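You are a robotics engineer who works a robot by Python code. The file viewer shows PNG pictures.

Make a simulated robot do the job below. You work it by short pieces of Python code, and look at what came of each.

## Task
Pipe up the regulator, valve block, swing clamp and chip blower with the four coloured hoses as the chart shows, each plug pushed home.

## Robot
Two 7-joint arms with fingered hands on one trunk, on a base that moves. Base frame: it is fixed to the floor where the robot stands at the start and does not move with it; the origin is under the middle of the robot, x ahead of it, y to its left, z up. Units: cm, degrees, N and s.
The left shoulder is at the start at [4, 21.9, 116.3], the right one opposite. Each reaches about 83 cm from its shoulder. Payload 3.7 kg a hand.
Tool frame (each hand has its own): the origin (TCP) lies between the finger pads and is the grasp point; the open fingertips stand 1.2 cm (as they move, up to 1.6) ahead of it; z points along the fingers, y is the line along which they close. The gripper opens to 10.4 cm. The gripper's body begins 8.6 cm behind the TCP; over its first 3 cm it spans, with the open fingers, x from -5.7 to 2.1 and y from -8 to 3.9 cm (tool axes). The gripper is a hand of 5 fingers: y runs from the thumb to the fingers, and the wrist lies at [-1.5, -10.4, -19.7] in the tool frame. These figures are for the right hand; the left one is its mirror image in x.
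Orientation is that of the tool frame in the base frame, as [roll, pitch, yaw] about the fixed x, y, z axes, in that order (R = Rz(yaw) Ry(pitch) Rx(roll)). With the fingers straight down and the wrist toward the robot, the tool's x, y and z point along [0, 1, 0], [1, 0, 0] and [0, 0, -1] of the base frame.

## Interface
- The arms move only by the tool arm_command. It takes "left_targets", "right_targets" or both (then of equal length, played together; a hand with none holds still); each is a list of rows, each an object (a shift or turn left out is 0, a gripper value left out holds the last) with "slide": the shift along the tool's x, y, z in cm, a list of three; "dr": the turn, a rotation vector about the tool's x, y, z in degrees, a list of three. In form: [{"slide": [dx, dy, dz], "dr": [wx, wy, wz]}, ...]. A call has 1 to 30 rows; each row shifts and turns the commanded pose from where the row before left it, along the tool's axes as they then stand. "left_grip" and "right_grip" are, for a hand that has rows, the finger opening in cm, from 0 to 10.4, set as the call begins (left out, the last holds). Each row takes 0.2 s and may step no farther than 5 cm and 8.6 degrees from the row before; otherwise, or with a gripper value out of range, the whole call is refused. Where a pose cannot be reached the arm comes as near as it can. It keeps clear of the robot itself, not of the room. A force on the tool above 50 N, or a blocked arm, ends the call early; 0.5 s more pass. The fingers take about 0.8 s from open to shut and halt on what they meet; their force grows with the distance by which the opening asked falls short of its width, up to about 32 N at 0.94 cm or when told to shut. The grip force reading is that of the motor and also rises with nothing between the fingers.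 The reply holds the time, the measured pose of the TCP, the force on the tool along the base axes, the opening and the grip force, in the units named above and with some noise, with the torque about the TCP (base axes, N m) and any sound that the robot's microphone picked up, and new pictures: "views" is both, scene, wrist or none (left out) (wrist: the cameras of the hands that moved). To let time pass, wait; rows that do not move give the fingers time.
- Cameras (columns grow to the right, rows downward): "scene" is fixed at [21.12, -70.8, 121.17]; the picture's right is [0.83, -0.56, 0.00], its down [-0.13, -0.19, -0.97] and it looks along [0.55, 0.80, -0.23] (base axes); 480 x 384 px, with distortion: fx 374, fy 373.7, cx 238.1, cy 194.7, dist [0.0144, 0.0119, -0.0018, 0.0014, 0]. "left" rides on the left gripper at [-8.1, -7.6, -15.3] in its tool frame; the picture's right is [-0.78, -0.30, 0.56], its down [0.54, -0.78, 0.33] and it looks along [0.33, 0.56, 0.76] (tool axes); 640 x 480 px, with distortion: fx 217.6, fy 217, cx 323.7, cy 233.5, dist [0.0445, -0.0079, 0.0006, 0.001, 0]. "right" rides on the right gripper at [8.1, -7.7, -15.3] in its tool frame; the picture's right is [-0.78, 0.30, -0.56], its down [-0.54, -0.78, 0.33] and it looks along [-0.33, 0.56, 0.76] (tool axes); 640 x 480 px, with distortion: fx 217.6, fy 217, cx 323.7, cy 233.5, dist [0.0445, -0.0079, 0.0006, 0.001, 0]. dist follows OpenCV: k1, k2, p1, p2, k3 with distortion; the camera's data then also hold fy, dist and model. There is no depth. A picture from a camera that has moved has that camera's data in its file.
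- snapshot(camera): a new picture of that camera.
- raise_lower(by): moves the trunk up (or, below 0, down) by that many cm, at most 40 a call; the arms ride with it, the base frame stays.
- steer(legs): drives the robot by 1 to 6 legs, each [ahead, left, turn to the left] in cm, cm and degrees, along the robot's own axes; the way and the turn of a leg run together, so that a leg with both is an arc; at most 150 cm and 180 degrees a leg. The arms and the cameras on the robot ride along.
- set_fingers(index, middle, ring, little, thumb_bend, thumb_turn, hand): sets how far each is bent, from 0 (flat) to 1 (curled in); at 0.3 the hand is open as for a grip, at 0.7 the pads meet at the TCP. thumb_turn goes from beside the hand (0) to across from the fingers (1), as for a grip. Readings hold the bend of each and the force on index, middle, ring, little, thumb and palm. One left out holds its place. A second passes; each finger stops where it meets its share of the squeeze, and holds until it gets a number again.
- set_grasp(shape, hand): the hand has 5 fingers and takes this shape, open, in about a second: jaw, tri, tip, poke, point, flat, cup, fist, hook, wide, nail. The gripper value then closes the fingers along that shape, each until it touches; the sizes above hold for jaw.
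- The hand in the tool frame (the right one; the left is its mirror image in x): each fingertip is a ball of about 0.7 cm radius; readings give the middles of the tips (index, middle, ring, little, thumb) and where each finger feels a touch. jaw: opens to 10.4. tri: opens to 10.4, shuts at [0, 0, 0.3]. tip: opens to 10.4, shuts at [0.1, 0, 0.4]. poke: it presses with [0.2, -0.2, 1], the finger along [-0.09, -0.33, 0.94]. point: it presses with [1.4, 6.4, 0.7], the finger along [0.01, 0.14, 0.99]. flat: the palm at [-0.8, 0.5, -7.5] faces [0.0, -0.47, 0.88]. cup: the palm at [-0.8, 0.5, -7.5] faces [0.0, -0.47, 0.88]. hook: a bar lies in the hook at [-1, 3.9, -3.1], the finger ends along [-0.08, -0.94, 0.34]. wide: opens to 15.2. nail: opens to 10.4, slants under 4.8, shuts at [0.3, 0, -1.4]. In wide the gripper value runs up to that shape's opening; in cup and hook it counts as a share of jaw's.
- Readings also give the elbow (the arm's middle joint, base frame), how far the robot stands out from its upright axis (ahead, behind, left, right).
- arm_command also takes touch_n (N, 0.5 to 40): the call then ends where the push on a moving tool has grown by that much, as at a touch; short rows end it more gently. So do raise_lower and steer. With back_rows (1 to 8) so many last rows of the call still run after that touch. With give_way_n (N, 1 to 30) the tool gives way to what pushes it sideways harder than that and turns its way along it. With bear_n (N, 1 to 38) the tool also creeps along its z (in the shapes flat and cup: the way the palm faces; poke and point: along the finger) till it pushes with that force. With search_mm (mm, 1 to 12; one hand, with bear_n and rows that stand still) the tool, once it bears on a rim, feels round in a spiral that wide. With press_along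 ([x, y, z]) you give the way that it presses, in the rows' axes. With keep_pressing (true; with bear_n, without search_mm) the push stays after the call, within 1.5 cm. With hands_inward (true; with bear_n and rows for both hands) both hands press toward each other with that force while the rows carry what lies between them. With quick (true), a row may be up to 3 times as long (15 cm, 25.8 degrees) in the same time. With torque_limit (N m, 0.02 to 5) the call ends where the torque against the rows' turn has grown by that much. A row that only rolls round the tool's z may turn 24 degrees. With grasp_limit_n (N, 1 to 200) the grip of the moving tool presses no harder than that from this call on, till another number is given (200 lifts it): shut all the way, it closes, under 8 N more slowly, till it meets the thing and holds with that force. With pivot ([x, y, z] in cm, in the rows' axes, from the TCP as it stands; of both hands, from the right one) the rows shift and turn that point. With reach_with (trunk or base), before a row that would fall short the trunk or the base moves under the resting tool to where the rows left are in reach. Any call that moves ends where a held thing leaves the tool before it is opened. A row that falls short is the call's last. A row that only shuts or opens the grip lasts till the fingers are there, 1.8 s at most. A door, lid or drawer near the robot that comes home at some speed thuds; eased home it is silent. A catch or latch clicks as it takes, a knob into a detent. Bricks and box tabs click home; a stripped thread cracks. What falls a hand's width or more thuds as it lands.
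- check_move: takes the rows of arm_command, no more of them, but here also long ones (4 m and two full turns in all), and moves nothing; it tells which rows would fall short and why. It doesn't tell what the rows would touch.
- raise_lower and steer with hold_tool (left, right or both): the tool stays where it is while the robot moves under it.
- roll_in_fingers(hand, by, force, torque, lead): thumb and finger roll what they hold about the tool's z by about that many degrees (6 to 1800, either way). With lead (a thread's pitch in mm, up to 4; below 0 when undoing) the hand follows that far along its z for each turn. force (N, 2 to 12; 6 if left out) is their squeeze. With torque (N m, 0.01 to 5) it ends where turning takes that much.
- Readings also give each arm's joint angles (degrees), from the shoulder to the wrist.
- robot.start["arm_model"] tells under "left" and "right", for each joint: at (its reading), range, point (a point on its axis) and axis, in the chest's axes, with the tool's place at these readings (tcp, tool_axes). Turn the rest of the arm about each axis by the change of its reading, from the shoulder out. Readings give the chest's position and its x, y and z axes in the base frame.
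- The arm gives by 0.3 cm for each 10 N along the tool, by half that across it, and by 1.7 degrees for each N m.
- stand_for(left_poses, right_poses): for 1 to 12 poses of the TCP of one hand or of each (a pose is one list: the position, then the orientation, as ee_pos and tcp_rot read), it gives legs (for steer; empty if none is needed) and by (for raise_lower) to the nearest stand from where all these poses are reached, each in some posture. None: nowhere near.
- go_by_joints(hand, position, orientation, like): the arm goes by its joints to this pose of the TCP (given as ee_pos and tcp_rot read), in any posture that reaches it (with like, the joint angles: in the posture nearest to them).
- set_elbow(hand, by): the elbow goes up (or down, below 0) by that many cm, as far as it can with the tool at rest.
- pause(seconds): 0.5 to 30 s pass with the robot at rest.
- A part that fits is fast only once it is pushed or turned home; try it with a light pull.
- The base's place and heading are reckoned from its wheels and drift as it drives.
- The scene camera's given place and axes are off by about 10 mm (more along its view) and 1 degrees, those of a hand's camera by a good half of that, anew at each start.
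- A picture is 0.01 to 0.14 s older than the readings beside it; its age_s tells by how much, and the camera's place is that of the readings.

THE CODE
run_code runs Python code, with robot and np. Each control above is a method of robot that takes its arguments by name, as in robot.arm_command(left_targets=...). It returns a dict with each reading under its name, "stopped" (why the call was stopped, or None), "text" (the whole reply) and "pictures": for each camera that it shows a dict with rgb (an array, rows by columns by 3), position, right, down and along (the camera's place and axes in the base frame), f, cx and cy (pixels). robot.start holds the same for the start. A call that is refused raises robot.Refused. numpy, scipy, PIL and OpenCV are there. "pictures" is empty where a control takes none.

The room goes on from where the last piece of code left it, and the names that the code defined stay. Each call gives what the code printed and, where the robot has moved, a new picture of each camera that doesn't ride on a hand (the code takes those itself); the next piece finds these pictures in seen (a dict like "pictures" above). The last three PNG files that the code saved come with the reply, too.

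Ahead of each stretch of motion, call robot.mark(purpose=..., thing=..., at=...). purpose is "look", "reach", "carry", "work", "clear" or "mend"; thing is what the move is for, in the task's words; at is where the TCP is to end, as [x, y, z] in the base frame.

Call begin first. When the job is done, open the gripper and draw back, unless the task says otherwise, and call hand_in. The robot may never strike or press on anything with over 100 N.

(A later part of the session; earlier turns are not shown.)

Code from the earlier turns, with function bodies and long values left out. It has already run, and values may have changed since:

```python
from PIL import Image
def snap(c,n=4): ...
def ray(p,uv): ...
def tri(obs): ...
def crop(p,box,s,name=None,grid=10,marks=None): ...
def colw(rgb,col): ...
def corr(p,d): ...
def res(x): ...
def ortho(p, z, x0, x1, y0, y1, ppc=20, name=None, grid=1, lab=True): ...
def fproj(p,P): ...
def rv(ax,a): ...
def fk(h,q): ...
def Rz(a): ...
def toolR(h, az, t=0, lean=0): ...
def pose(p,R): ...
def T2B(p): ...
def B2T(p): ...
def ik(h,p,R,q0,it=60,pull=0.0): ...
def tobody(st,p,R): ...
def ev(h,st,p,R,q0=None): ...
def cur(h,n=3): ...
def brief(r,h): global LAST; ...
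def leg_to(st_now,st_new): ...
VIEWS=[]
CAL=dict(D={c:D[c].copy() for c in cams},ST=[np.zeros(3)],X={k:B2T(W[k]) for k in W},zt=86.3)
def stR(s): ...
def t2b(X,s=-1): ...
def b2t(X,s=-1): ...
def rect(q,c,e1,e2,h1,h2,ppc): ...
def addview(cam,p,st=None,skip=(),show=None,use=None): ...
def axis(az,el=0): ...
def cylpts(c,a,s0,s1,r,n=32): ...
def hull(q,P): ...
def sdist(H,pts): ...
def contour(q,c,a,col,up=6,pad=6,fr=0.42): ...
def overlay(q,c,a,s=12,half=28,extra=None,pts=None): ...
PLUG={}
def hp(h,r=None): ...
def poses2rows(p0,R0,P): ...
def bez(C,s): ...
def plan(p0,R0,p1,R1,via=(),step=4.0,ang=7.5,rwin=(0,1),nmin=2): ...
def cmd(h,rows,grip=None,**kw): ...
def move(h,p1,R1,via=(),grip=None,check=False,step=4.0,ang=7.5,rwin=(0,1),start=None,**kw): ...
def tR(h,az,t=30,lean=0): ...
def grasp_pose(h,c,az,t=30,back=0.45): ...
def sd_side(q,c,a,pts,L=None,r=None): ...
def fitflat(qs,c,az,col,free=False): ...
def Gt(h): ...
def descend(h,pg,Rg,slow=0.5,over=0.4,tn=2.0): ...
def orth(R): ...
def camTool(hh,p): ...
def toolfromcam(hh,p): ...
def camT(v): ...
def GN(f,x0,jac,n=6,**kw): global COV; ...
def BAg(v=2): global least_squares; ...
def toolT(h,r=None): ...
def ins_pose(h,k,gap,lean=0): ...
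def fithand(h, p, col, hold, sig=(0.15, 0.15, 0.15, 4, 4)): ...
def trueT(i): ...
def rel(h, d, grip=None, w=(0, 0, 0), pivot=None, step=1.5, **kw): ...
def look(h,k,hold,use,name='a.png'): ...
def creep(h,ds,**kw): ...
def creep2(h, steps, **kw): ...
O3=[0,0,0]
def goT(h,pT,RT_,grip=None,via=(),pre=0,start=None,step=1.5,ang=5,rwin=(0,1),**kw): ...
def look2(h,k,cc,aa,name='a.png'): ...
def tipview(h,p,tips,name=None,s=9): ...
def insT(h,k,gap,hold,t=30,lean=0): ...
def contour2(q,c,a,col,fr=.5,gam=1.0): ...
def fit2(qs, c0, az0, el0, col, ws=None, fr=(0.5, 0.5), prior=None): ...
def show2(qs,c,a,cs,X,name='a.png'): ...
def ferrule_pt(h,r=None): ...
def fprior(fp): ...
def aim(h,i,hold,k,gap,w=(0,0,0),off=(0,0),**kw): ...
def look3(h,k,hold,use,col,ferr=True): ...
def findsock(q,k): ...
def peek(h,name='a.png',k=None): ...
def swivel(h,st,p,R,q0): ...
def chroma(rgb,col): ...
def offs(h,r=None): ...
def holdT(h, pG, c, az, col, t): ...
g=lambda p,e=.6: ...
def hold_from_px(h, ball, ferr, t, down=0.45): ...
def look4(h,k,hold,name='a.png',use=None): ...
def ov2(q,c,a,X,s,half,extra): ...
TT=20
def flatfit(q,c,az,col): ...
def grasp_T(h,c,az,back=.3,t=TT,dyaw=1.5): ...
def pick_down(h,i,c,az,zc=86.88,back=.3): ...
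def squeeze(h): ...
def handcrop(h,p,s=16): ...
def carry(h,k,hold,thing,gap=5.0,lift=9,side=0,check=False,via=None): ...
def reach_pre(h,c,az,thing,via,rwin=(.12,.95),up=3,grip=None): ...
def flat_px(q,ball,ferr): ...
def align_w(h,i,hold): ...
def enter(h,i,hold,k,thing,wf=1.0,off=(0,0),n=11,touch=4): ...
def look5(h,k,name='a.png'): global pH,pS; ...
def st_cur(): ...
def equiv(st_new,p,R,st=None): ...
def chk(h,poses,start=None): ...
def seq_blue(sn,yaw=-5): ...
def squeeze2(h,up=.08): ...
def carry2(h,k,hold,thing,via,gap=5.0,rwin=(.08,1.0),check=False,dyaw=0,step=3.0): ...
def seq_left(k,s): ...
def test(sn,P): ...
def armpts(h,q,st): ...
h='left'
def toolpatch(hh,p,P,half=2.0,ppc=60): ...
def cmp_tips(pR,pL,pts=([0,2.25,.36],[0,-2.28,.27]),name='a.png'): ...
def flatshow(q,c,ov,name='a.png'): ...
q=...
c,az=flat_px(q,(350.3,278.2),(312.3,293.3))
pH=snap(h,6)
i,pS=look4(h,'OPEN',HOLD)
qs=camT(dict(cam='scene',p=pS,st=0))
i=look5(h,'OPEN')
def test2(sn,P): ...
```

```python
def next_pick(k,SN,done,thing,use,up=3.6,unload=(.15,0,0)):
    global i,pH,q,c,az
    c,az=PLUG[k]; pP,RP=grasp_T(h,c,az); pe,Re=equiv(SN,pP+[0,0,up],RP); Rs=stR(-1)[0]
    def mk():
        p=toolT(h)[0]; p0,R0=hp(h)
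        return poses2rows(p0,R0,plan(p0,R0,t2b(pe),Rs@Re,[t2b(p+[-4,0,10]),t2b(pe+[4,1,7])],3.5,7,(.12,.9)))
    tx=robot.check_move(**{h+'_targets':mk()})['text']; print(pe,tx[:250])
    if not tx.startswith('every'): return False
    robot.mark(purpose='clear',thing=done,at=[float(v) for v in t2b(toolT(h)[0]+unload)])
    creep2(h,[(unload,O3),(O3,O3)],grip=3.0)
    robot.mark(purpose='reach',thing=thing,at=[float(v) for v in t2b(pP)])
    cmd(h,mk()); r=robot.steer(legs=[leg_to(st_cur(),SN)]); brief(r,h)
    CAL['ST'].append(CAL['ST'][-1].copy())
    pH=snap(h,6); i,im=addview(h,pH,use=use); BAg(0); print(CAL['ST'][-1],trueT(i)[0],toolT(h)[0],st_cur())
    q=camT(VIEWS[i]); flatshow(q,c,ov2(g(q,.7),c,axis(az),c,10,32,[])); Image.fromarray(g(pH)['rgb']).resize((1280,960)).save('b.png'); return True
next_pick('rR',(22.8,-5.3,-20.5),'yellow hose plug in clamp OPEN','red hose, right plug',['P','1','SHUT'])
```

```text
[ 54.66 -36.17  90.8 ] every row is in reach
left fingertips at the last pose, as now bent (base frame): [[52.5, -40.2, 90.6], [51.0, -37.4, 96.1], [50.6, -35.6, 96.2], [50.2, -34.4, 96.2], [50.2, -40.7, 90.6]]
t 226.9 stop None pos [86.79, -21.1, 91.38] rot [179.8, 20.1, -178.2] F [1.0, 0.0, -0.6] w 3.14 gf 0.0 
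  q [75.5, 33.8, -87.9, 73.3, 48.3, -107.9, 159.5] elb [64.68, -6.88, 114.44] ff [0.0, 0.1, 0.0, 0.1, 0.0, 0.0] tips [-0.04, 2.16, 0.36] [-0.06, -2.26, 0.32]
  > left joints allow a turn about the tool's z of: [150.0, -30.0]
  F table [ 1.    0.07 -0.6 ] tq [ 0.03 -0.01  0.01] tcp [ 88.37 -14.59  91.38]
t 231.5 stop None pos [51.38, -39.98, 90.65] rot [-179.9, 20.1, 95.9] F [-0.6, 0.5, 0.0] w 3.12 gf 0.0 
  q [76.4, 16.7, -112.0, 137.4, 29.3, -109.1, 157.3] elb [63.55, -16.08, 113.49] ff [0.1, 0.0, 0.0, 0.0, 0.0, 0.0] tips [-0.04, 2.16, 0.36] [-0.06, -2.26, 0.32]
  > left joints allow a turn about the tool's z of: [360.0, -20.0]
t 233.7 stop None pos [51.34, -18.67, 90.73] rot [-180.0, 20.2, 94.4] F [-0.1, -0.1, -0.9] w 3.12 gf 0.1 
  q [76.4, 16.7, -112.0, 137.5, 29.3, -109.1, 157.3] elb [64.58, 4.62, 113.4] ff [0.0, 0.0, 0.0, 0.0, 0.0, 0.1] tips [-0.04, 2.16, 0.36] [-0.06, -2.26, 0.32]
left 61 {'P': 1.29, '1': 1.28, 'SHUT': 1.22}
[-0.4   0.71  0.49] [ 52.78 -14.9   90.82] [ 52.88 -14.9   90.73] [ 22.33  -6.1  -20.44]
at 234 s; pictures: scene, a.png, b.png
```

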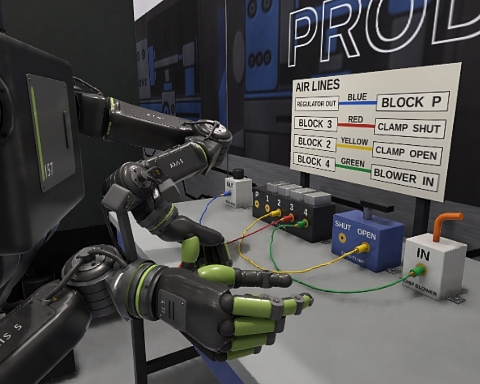

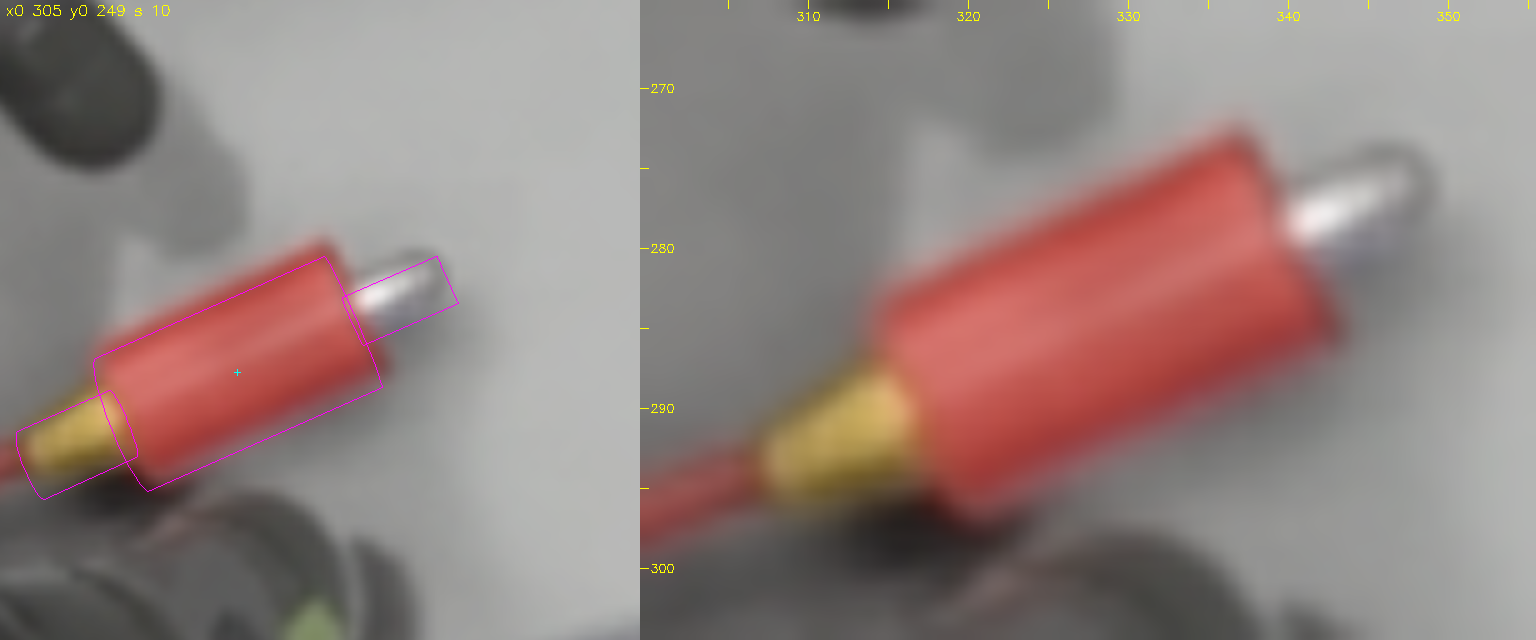

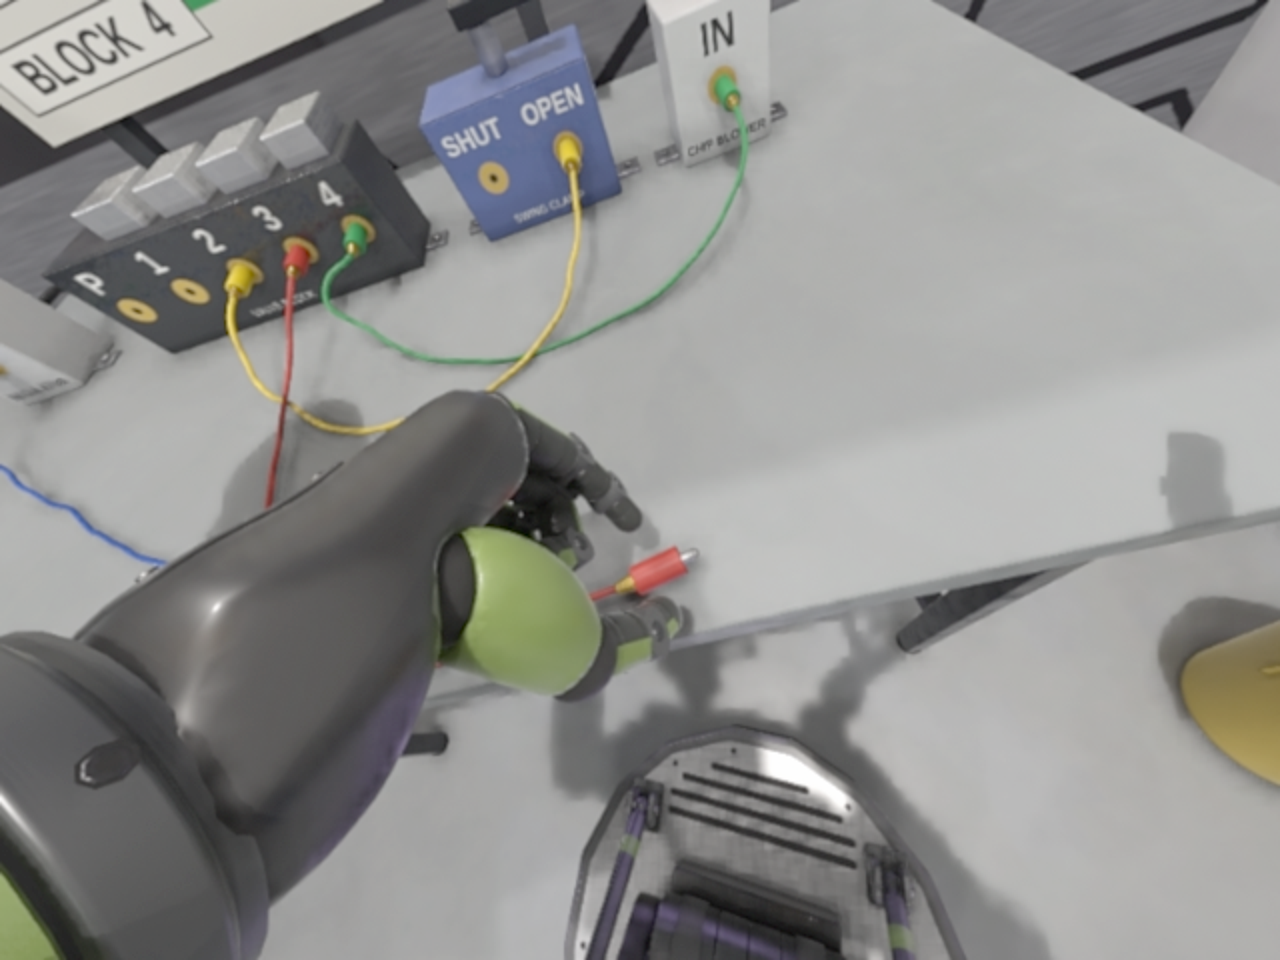

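```python
c,az=flat_px(q,(346.5,276.1),(312.2,292.0)); c1,az1,_=flatfit(q,c,az,'r'); print(c1,az1)
c=(c+c1)/2; az=(2*az+az1)/3
r=pick_down(h,i,c,az,zc=87.0)
pH=snap(h,6); Image.fromarray(handcrop(h,pH)).save('a.png')
```

```text
px: L 3.76 [ 53.68 -14.85  86.69] -79.02665864536856
   L,r [2.48 0.7 ]
[ 53.68 -14.92  86.69] -78.2752263131569
t 236.5 stop None pos [52.23, -18.42, 87.31] rot [-179.8, 19.9, 95.5] F [-0.3, 0.6, 4.2] w 2.16 gf 0.1 
  q [73.6, 18.0, -116.8, 133.2, 23.6, -104.9, 157.9] elb [64.1, 5.66, 111.98] ff [0.0, 0.0, 0.0, 0.0, 4.7, 0.1] tips [0.0, 1.58, 0.43] [0.01, -1.77, 0.26]
  > left_touch: [-, -, -, -, [0.66, -1.95, 1.03]]
  > left joints allow a turn about the tool's z of: [360.0, -30.0]
  tips(table) [ 55.33 -14.46  86.9 ] [ 52.02 -14.96  87.07] contact-tip [None, array([-0.24,  0.31, -0.94])]
at 236 s; pictures: scene, a.png
```

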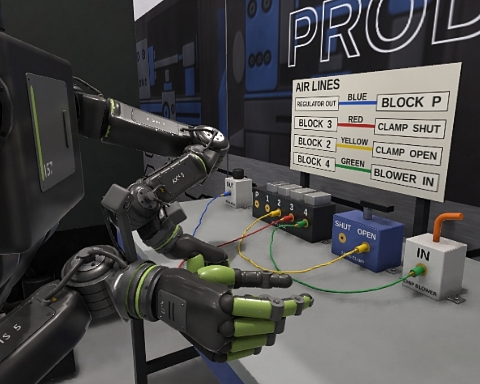

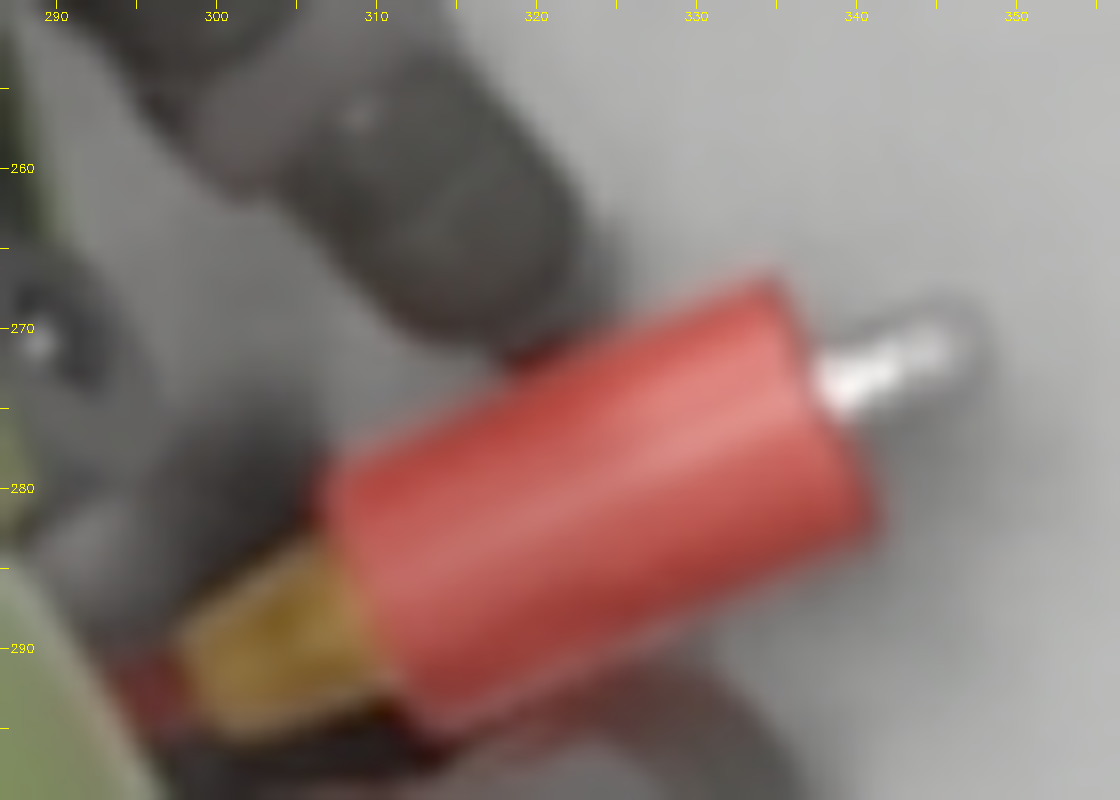

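```python
r=squeeze2(h,.03)
pH=snap(h,6); Image.fromarray(handcrop(h,pH)).save('a.png')
```

```text
t 238.3 stop None pos [52.24, -18.46, 87.27] rot [179.9, 20.1, 95.4] F [0.4, -1.1, 4.3] w 1.2 gf 17.4 
  q [73.5, 18.0, -116.9, 133.2, 23.4, -105.0, 157.9] elb [64.1, 5.66, 111.98] ff [16.7, 0.0, 0.0, 0.0, 17.4, 0.0] tips [-0.09, 0.99, 0.33] [-0.14, -1.34, 0.1]
  > left_mean force: [0.5, -0.29, 4.39]
  > left_touch: [[-0.08, 0.56, 0.46], -, -, -, [0.02, -0.89, 0.41]]
  > right_mean force: [-0.18, 0.14, 0.05]
  > left joints allow a turn about the tool's z of: [360.0, -30.0]
  F table [ 0.48 -1.07  4.3 ] tq [-0.    0.04 -0.02] tcp [ 53.77 -14.62  87.27]
  tips(table) [ 54.77 -14.65  86.99] [ 52.47 -15.01  87.22] contact-tip [array([-0.42, -0.11, -0.13]), array([ 0.44,  0.12, -0.35])]
at 238 s; pictures: scene, a.png
```

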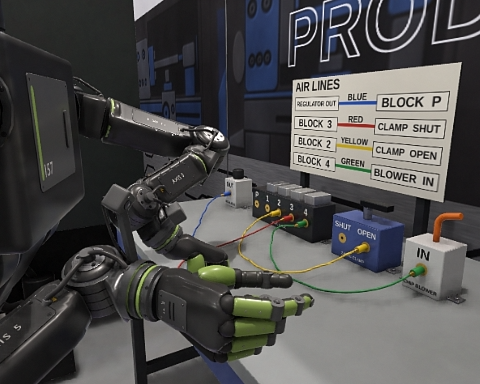

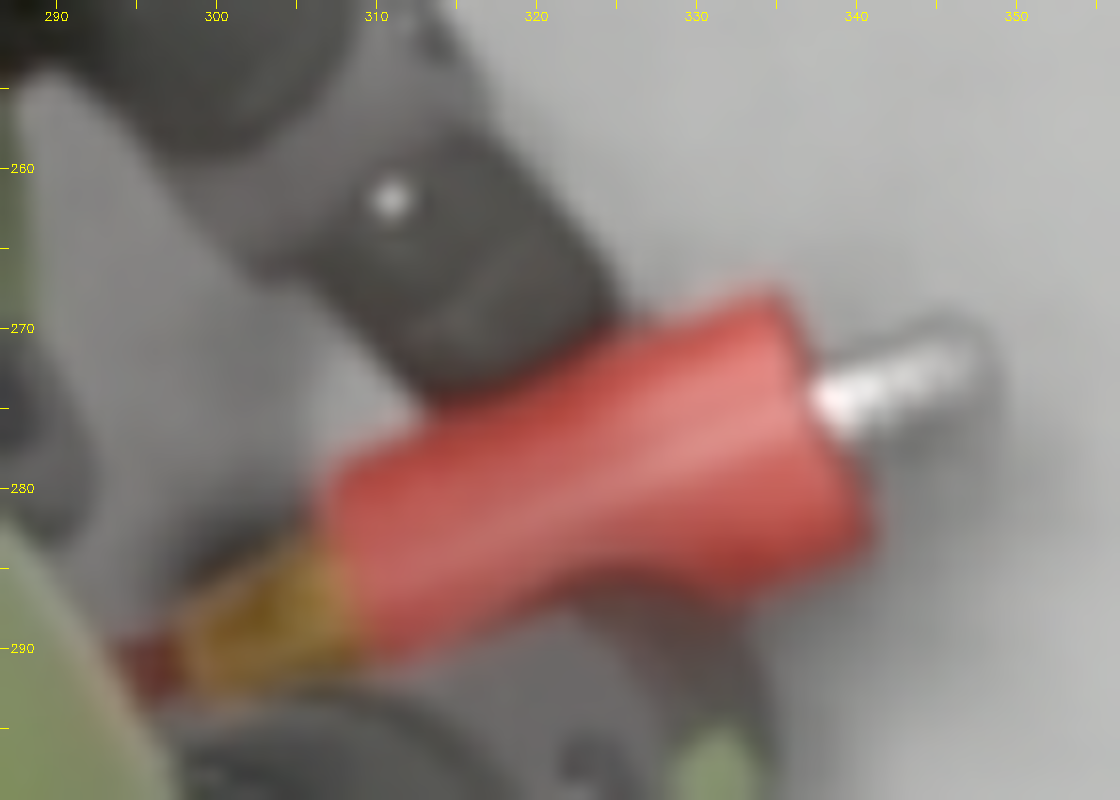

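```python
HOLD=hold_from_px(h,(345.9,272.5),(303.4,288.8),TT,down=.62); print(HOLD, toolT(h)[1]@HOLD['a'])
p=toolT(h)[0]; pT,RT_=insT(h,'SHUT',4.5,HOLD,t=TT)
via=[p+[3,0,19],pT+[-8,0,10]]
r=carry2(h,'SHUT',HOLD,'red hose plug to clamp SHUT',via,gap=4.5,rwin=(.15,1),step=2.8)
if r:
    i,pS=look4(h,'SHUT',HOLD,use=['SHUT'])
    Image.fromarray(handcrop(h,VIEWS[i]['p'])).save('b.png')
```

```text
ball-ferrule 3.83
{'c': array([-0.03, -0.  ,  0.67]), 'a': array([-0.94, -0.03,  0.34])} [ 0.13 -0.99  0.  ]
t 242.5 stop None pos [82.44, -13.49, 91.36] rot [-179.9, 19.8, 177.8] F [0.2, 0.6, -0.2] w 1.17 gf 7.9 
  q [84.0, 14.8, -103.1, 65.2, 64.1, -106.0, 170.0] elb [64.73, 3.31, 117.81] ff [6.0, 0.0, 0.0, 0.0, 5.8, 0.1] tips [-0.11, 1.05, 0.41] [-0.14, -1.34, 0.1]
  > left_touch: [[0.03, 0.65, 0.53], -, -, -, [-0.01, -0.76, 0.31]]
  > left joints allow a turn about the tool's z of: [160.0, -10.0]
  tips(table) [83.73 -6.42 91.01] [83.74 -8.81 91.32] contact-tip [array([-0.08, -0.4 , -0.16]), array([-0.07,  0.58, -0.24])]
left 62 {'SHUT': 1.29}
tcp [83.57 -7.5  91.43] [83.61 -7.55 91.36] tip-socket [-4.42  0.11 -0.02] axis [ 1.  0. -0.]
at 242 s; pictures: scene, a.png, b.png
```

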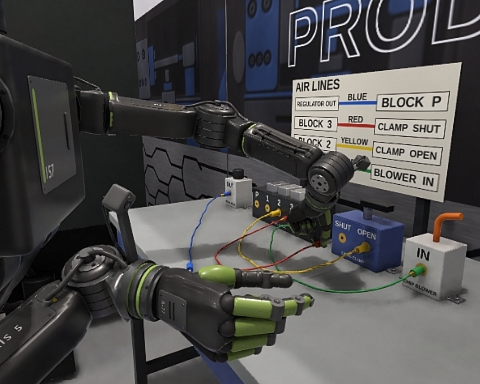

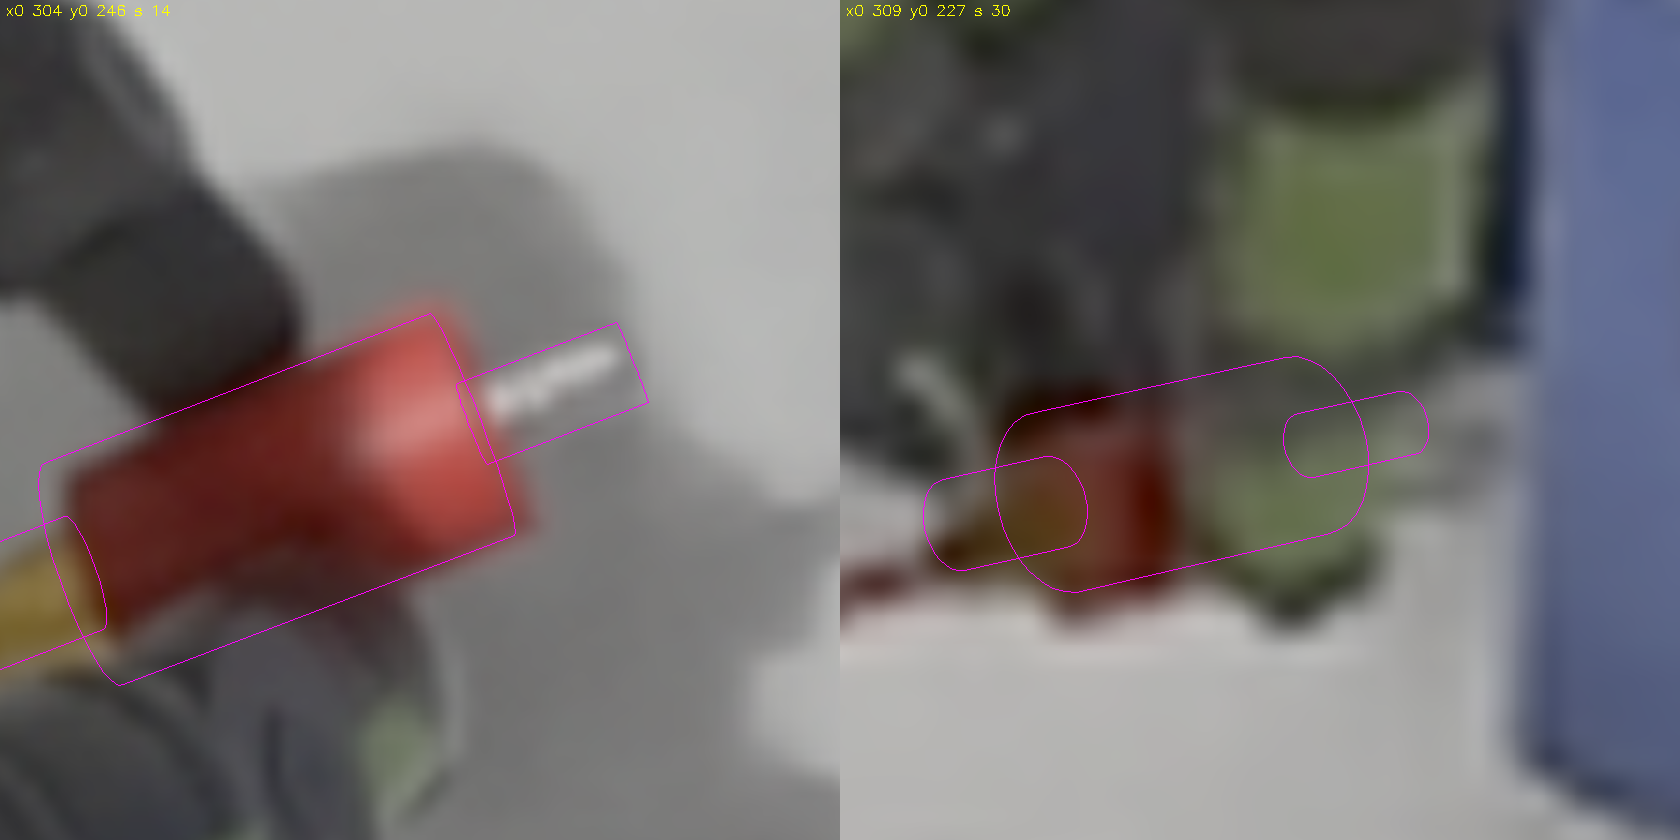

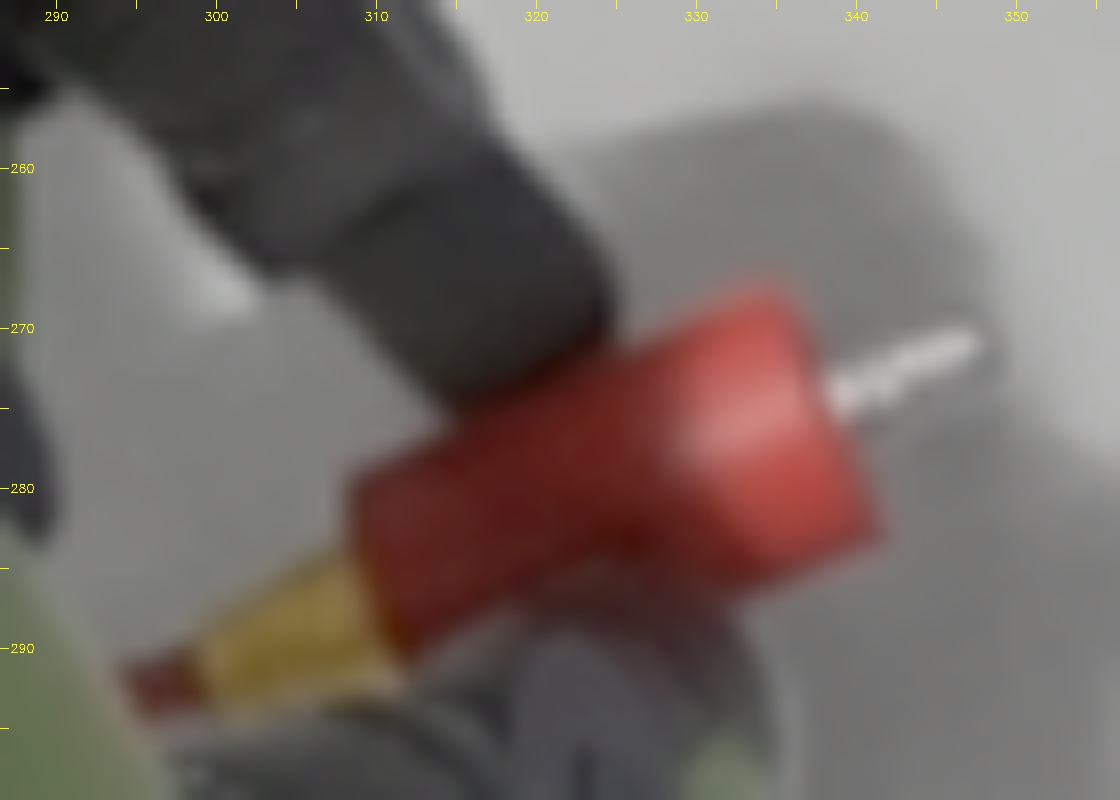

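```python
HOLD=hold_from_px(h,(346.3,272.0),(304.3,289.4),TT,down=.62); print(HOLD)
w=align_w(h,i,HOLD); print(w); w[2]+=.7
p,R=toolT(h); print(chk(h,[(p+[3.6,0,0],R),(p+[4.7,0,0],R),(p+[6.5,0,0],Rz(6)@R)]).split('\n')[0])
PURP,THING='carry','red hose plug to clamp SHUT'
r=aim(h,i,HOLD,'SHUT',0.8,w=w,off=(0.02,0.04)); offs(h)
i,pS=look4(h,'SHUT',HOLD)
```

```text
ball-ferrule 3.81
{'c': array([-0.07, -0.03,  0.69]), 'a': array([-0.94, -0.  ,  0.34])}
[ 0.   -0.17 -1.67]
every row is in reach
shift [ 3.58 -0.08  0.05] axis [ 1.    0.01 -0.  ]
t 243.8 stop None pos [85.93, -13.85, 91.37] rot [179.8, 20.3, 176.8] F [0.1, 1.2, -0.5] w 1.34 gf 8.3 
  q [83.6, 11.6, -103.3, 54.2, 62.0, -102.1, 162.2] elb [64.21, 1.54, 117.32] ff [6.3, 0.0, 0.0, 0.1, 6.4, 0.0] tips [-0.04, 1.05, 0.33] [-0.14, -1.34, 0.1]
  > left_touch: [[-0.07, 0.59, 0.48], -, -, -, [-0.02, -0.93, 0.42]]
  > left joints allow a turn about the tool's z of: [150.0, -30.0]
  tips(table) [87.25 -6.61 91.08] [87.31 -9.   91.32] contact-tip [array([ 0.09, -0.46, -0.13]), array([-0.01,  0.41, -0.34])]
left 63 {}
tcp [87.08 -7.65 91.32] [87.12 -7.66 91.37] tip-socket [-0.86 -0.04 -0.12] axis [1.   0.02 0.  ]
at 244 s; pictures: scene, a.png
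```

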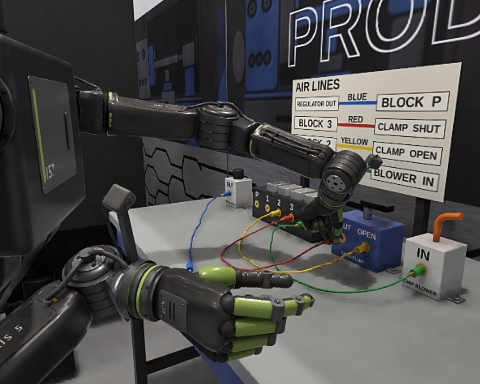

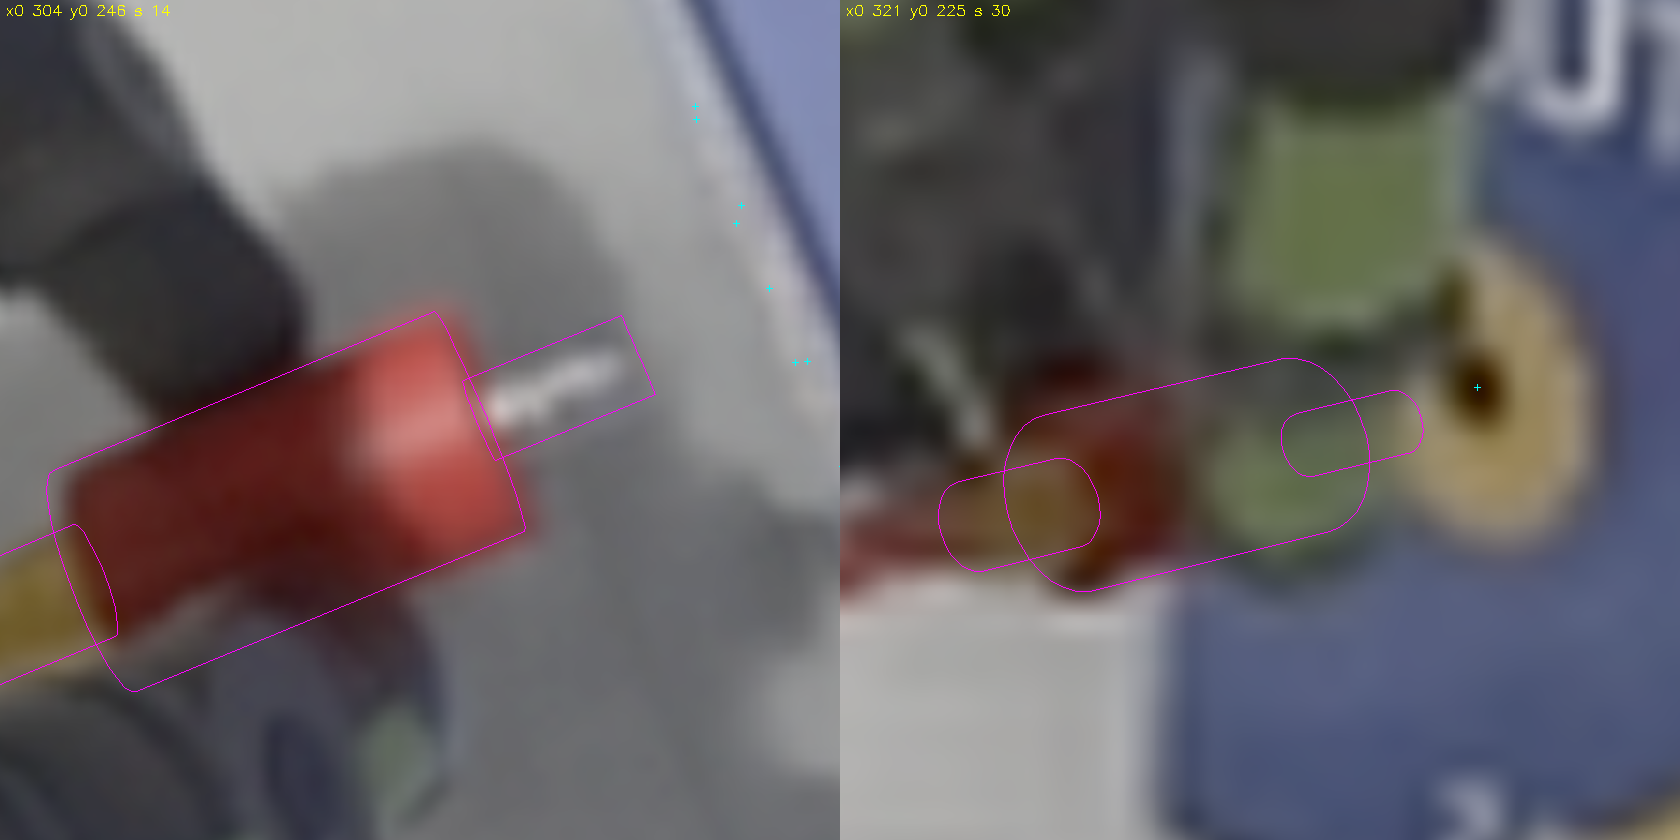

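```python
r=enter(h,i,HOLD,'SHUT','red hose plug into clamp SHUT',wf=0,off=(0.04,-.05),n=10)
i=look5(h,'SHUT')
```

```text
turn [ 0.  0. -0.] to socket [0.86 0.08 0.07]
t 246.5 stop stopped in row 11 (left hand): the force on the tool changed by as much as was asked; the commanded pose now lies on the row's line, as far along as the tool got pos [87.03, -14.0, 91.39] rot [179.8, 20.3, 176.8] F [-1.9, 0.7, 0.5] w 1.27 gf 15.6 
  q [83.2, 9.9, -103.2, 49.3, 61.3, -100.7, 159.4] elb [64.25, 0.78, 116.83] ff [11.6, 0.1, 0.1, 0.0, 11.6, 0.1] tips [-0.11, 1.04, 0.28] [-0.09, -1.17, 0.22]
  > left_touch: [[-0.17, 0.58, 0.43], -, -, -, [-0.08, -0.82, 0.41]]
  > left joints allow a turn about the tool's z of: [150.0, -30.0]
  > stopped in row 11 (left hand): the force on the tool changed by as much as was asked; the commanded pose now lies on the row's line, as far along as the tool got
  F table [-1.95  0.56  0.5 ] tq [0.03 0.   0.02] tcp [88.23 -7.73 91.39]
  tips(table) [88.41 -6.68 91.17] [88.41 -8.9  91.21] contact-tip [array([ 0.12, -0.46, -0.12]), array([ 0.05,  0.35, -0.18])]
left 64 {}
tcp [88.16 -7.6  91.46] [88.23 -7.73 91.39]
at 247 s; pictures: scene, a.png
```

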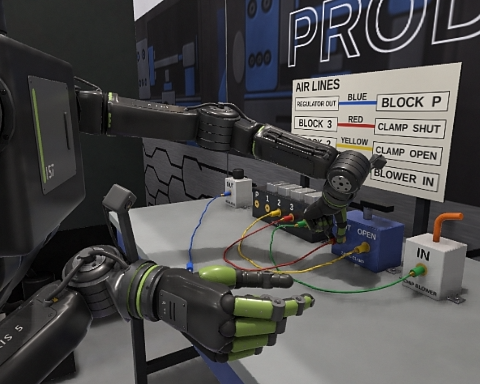

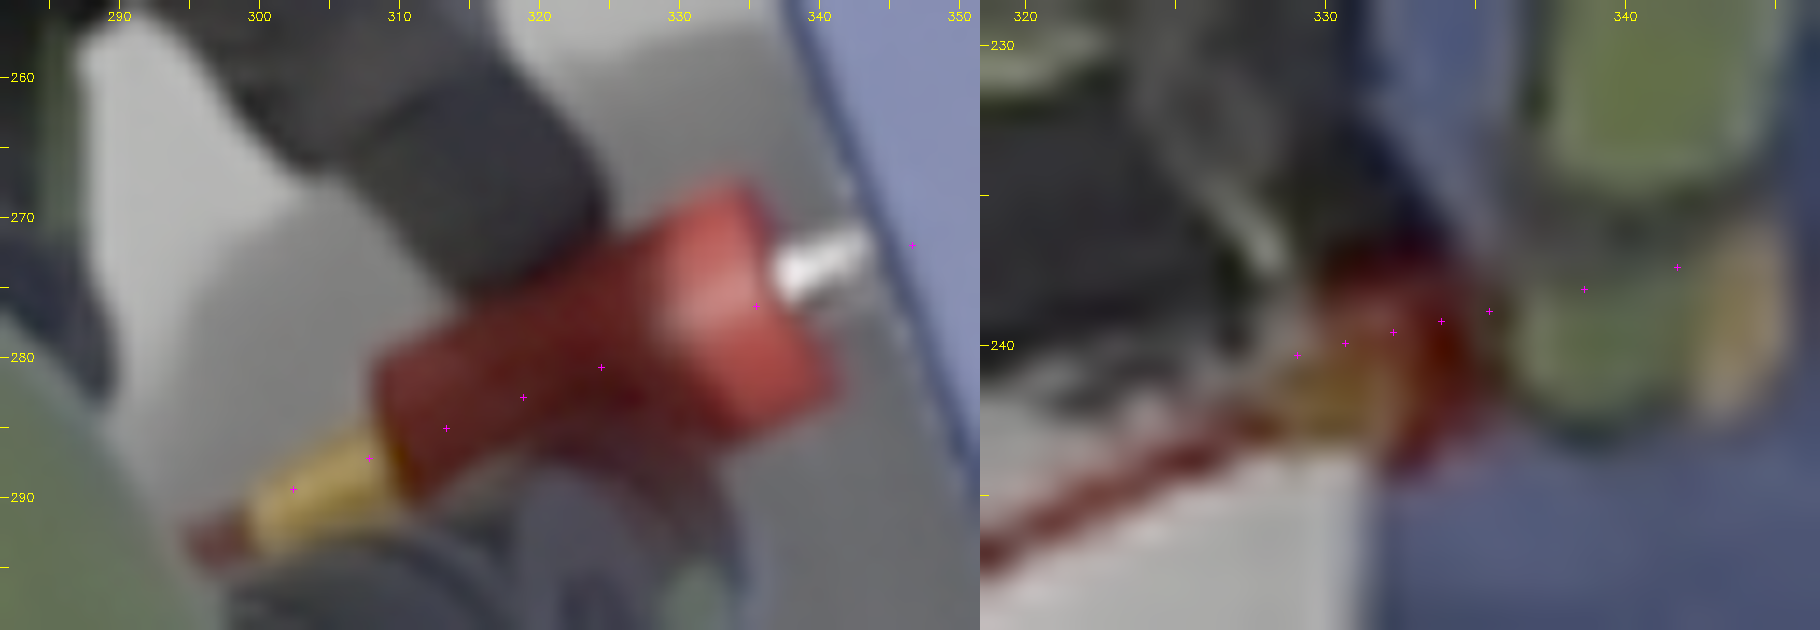

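```python
qh=camT(VIEWS[i]); qs=camT(dict(cam='scene',p=pS,st=0)); X=CAL['X']['SHUT']
F_,res=tri([(qh,(304.6,289.5)),(qs,(330.2,241.5))]); print(F_-X,res)
a=crop(g(qh,.55),(295,260,352,298),22,grid=5); b=crop(g(camT(VIEWS[63]),.55),(295,260,352,298),22,grid=5)
Image.fromarray(np.vstack([b,a])).save('a.png')
o,d=ray(qh,(338.2,273.8)); 
for pitch in (0,3,6,9):
    # point on the pin-base ray that is 3.0 cm from the ferrule
    zz=F_[2]+3.0*np.sin(np.radians(pitch)); P=o+d*(zz-o[2])/d[2]; a_=(P-F_)/np.linalg.norm(P-F_); print(pitch,np.linalg.norm(P-F_),'base',P-X,'tip',P+a_*1.0-X)
```

```text
[-3.82 -0.07 -0.24] [array([0.9, 0.7]), array([-0.4, -0.2])]
0 3.0992510678928236 base [-0.73  0.23 -0.24] tip [ 0.26  0.32 -0.24]
3 3.108955066686902 base [-0.72  0.16 -0.08] tip [ 0.27  0.23 -0.03]
6 3.1278459998419716 base [-0.71  0.1   0.07] tip [0.28 0.15 0.17]
9 3.155594932388975 base [-0.7   0.03  0.23] tip [0.29 0.06 0.38]
at 247 s; pictures: a.png
```

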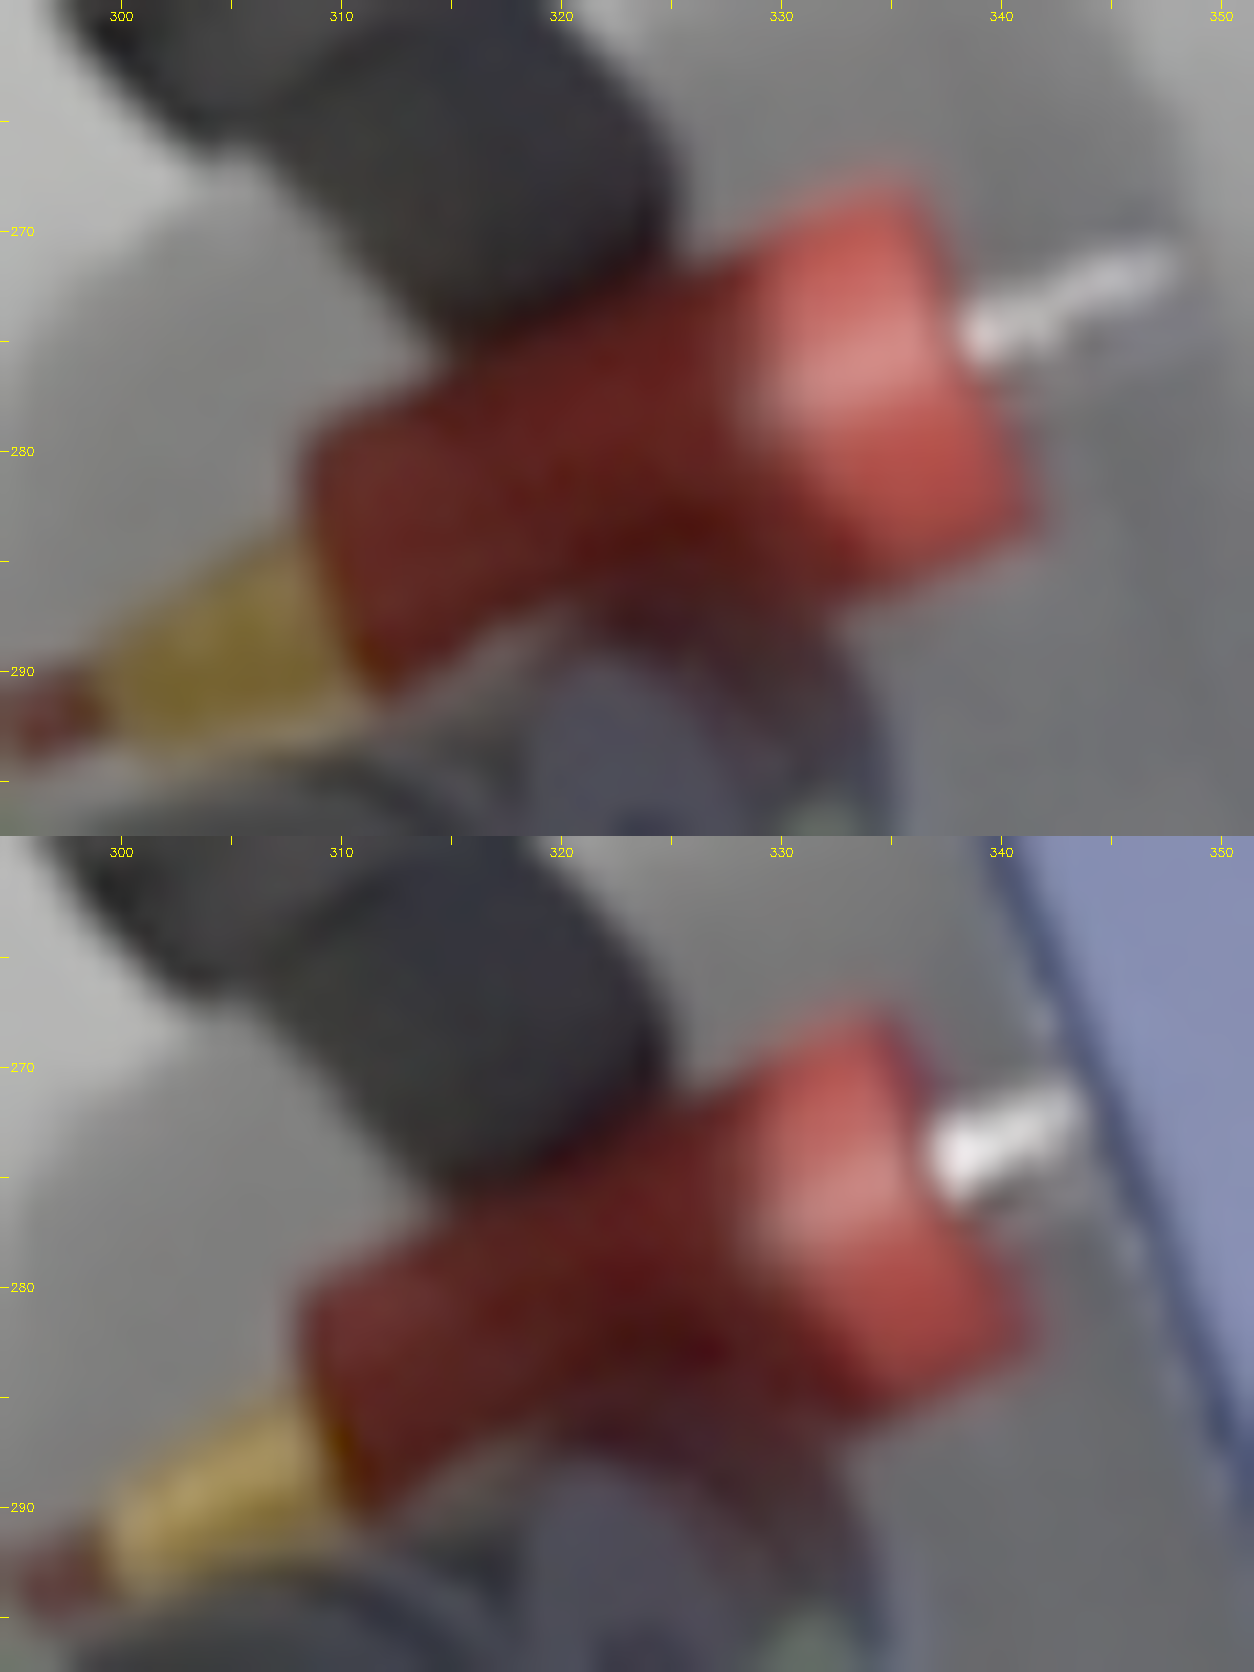

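```python
r=creep2(h,[([.06,.0,.08],(0,0,.3))]*2+[([.12,-.004,0],(0,0,.45))]*5,touch_n=20); offs(h)
i=look5(h,'SHUT')
```

```text
t 248.4 stop None pos [87.67, -13.95, 91.63] rot [179.9, 19.8, 179.4] F [-5.6, 0.7, 3.9] w 0.99 gf 9.6 
  q [82.9, 7.4, -102.5, 42.8, 61.9, -100.7, 157.4] elb [63.69, -0.2, 116.65] ff [15.0, 0.0, 0.0, 0.0, 14.1, 0.0] tips [-0.14, 0.85, 0.3] [0.34, -1.12, 0.14]
  > left_touch: [[-0.03, 0.56, 0.54], -, -, -, [0.36, -0.73, 0.35]]
  > left joints allow a turn about the tool's z of: [150.0, -20.0]
  F table [-5.64  0.29  3.9 ] tq [ 0.02 -0.03  0.02] tcp [88.86 -7.63 91.63]
  tips(table) [89.04 -6.77 91.4 ] [88.66 -8.77 91.38] contact-tip [array([-0.  , -0.29, -0.26]), array([ 0.03,  0.39, -0.2 ])]
left 65 {}
tcp [88.71 -7.62 91.6 ] [88.86 -7.63 91.63]
at 248 s; pictures: scene, a.png
```

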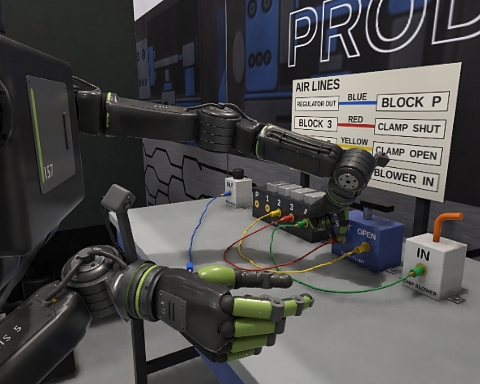

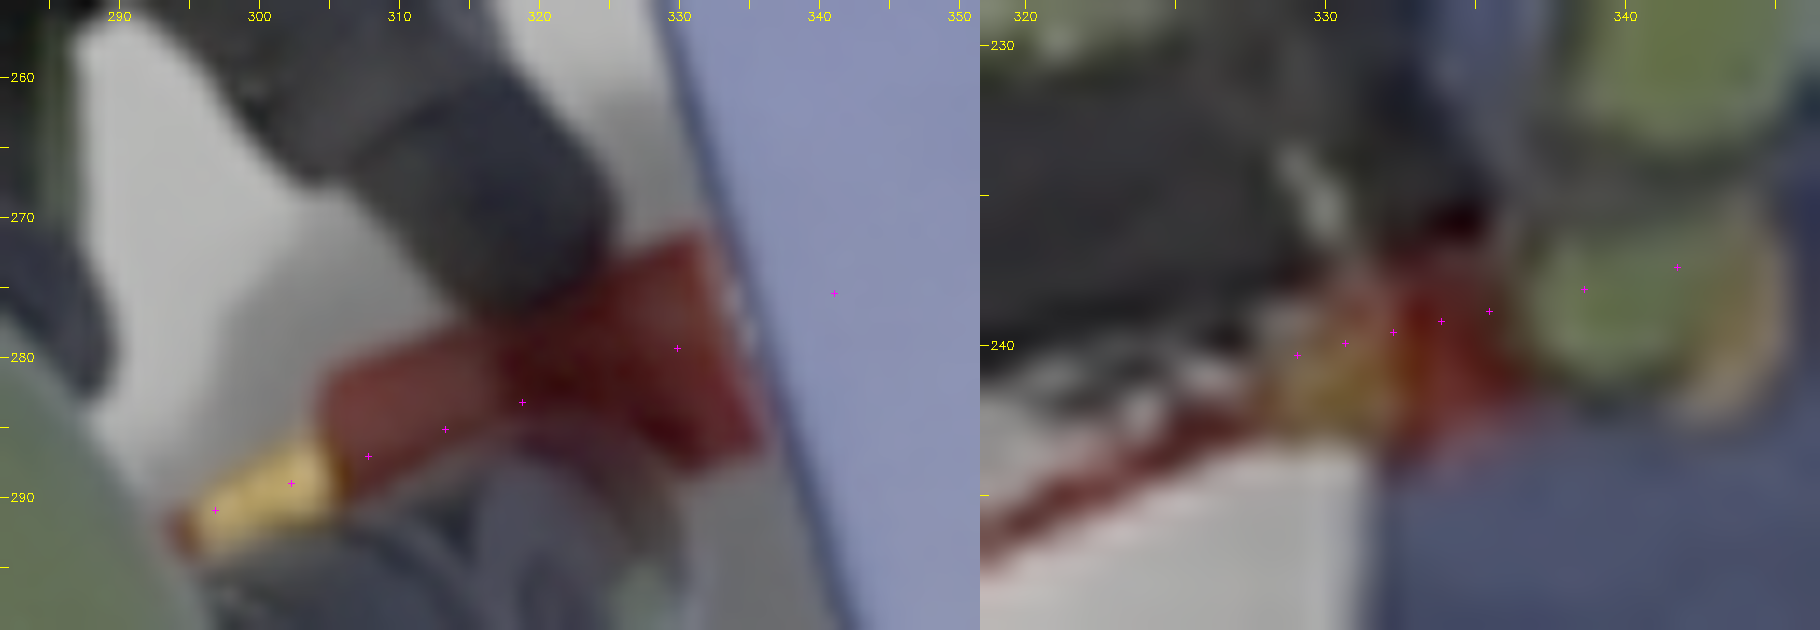

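```python
steps=[([-.5,0,-.05],O3),([-.8,0,-.35],(0,0,-1)),([-1,0,-1.1],(0,0,-2)),([-1,0,-1.3],(0,0,-2)),([-.6,0,-.85],(0,0,-1.5)),([-.2,0,-.35],(0,0,-.5))]
p,R=toolT(h); d=np.sum([s[0] for s in steps],0); print(p+d)
print(chk(h,[(p+d/2,Rz(-3.5)@R),(p+d,Rz(-7)@R),(p+d+[-1,0,-.6],Rz(-7)@R),(p+d+[-1,0,2],Rz(-7)@R)]))
Image.fromarray(g(pH)['rgb']).resize((1280,960)).save('a.png')
```

```text
[84.76 -7.63 87.63]
every row is in reach
left fingertips at the last pose, as now bent (base frame): [[83.0, -12.7, 89.3], [79.9, -13.4, 94.8], [78.1, -13.4, 94.8], [76.8, -13.3, 94.9], [82.4, -14.6, 89.2]]
at 248 s; pictures: scene, a.png
```

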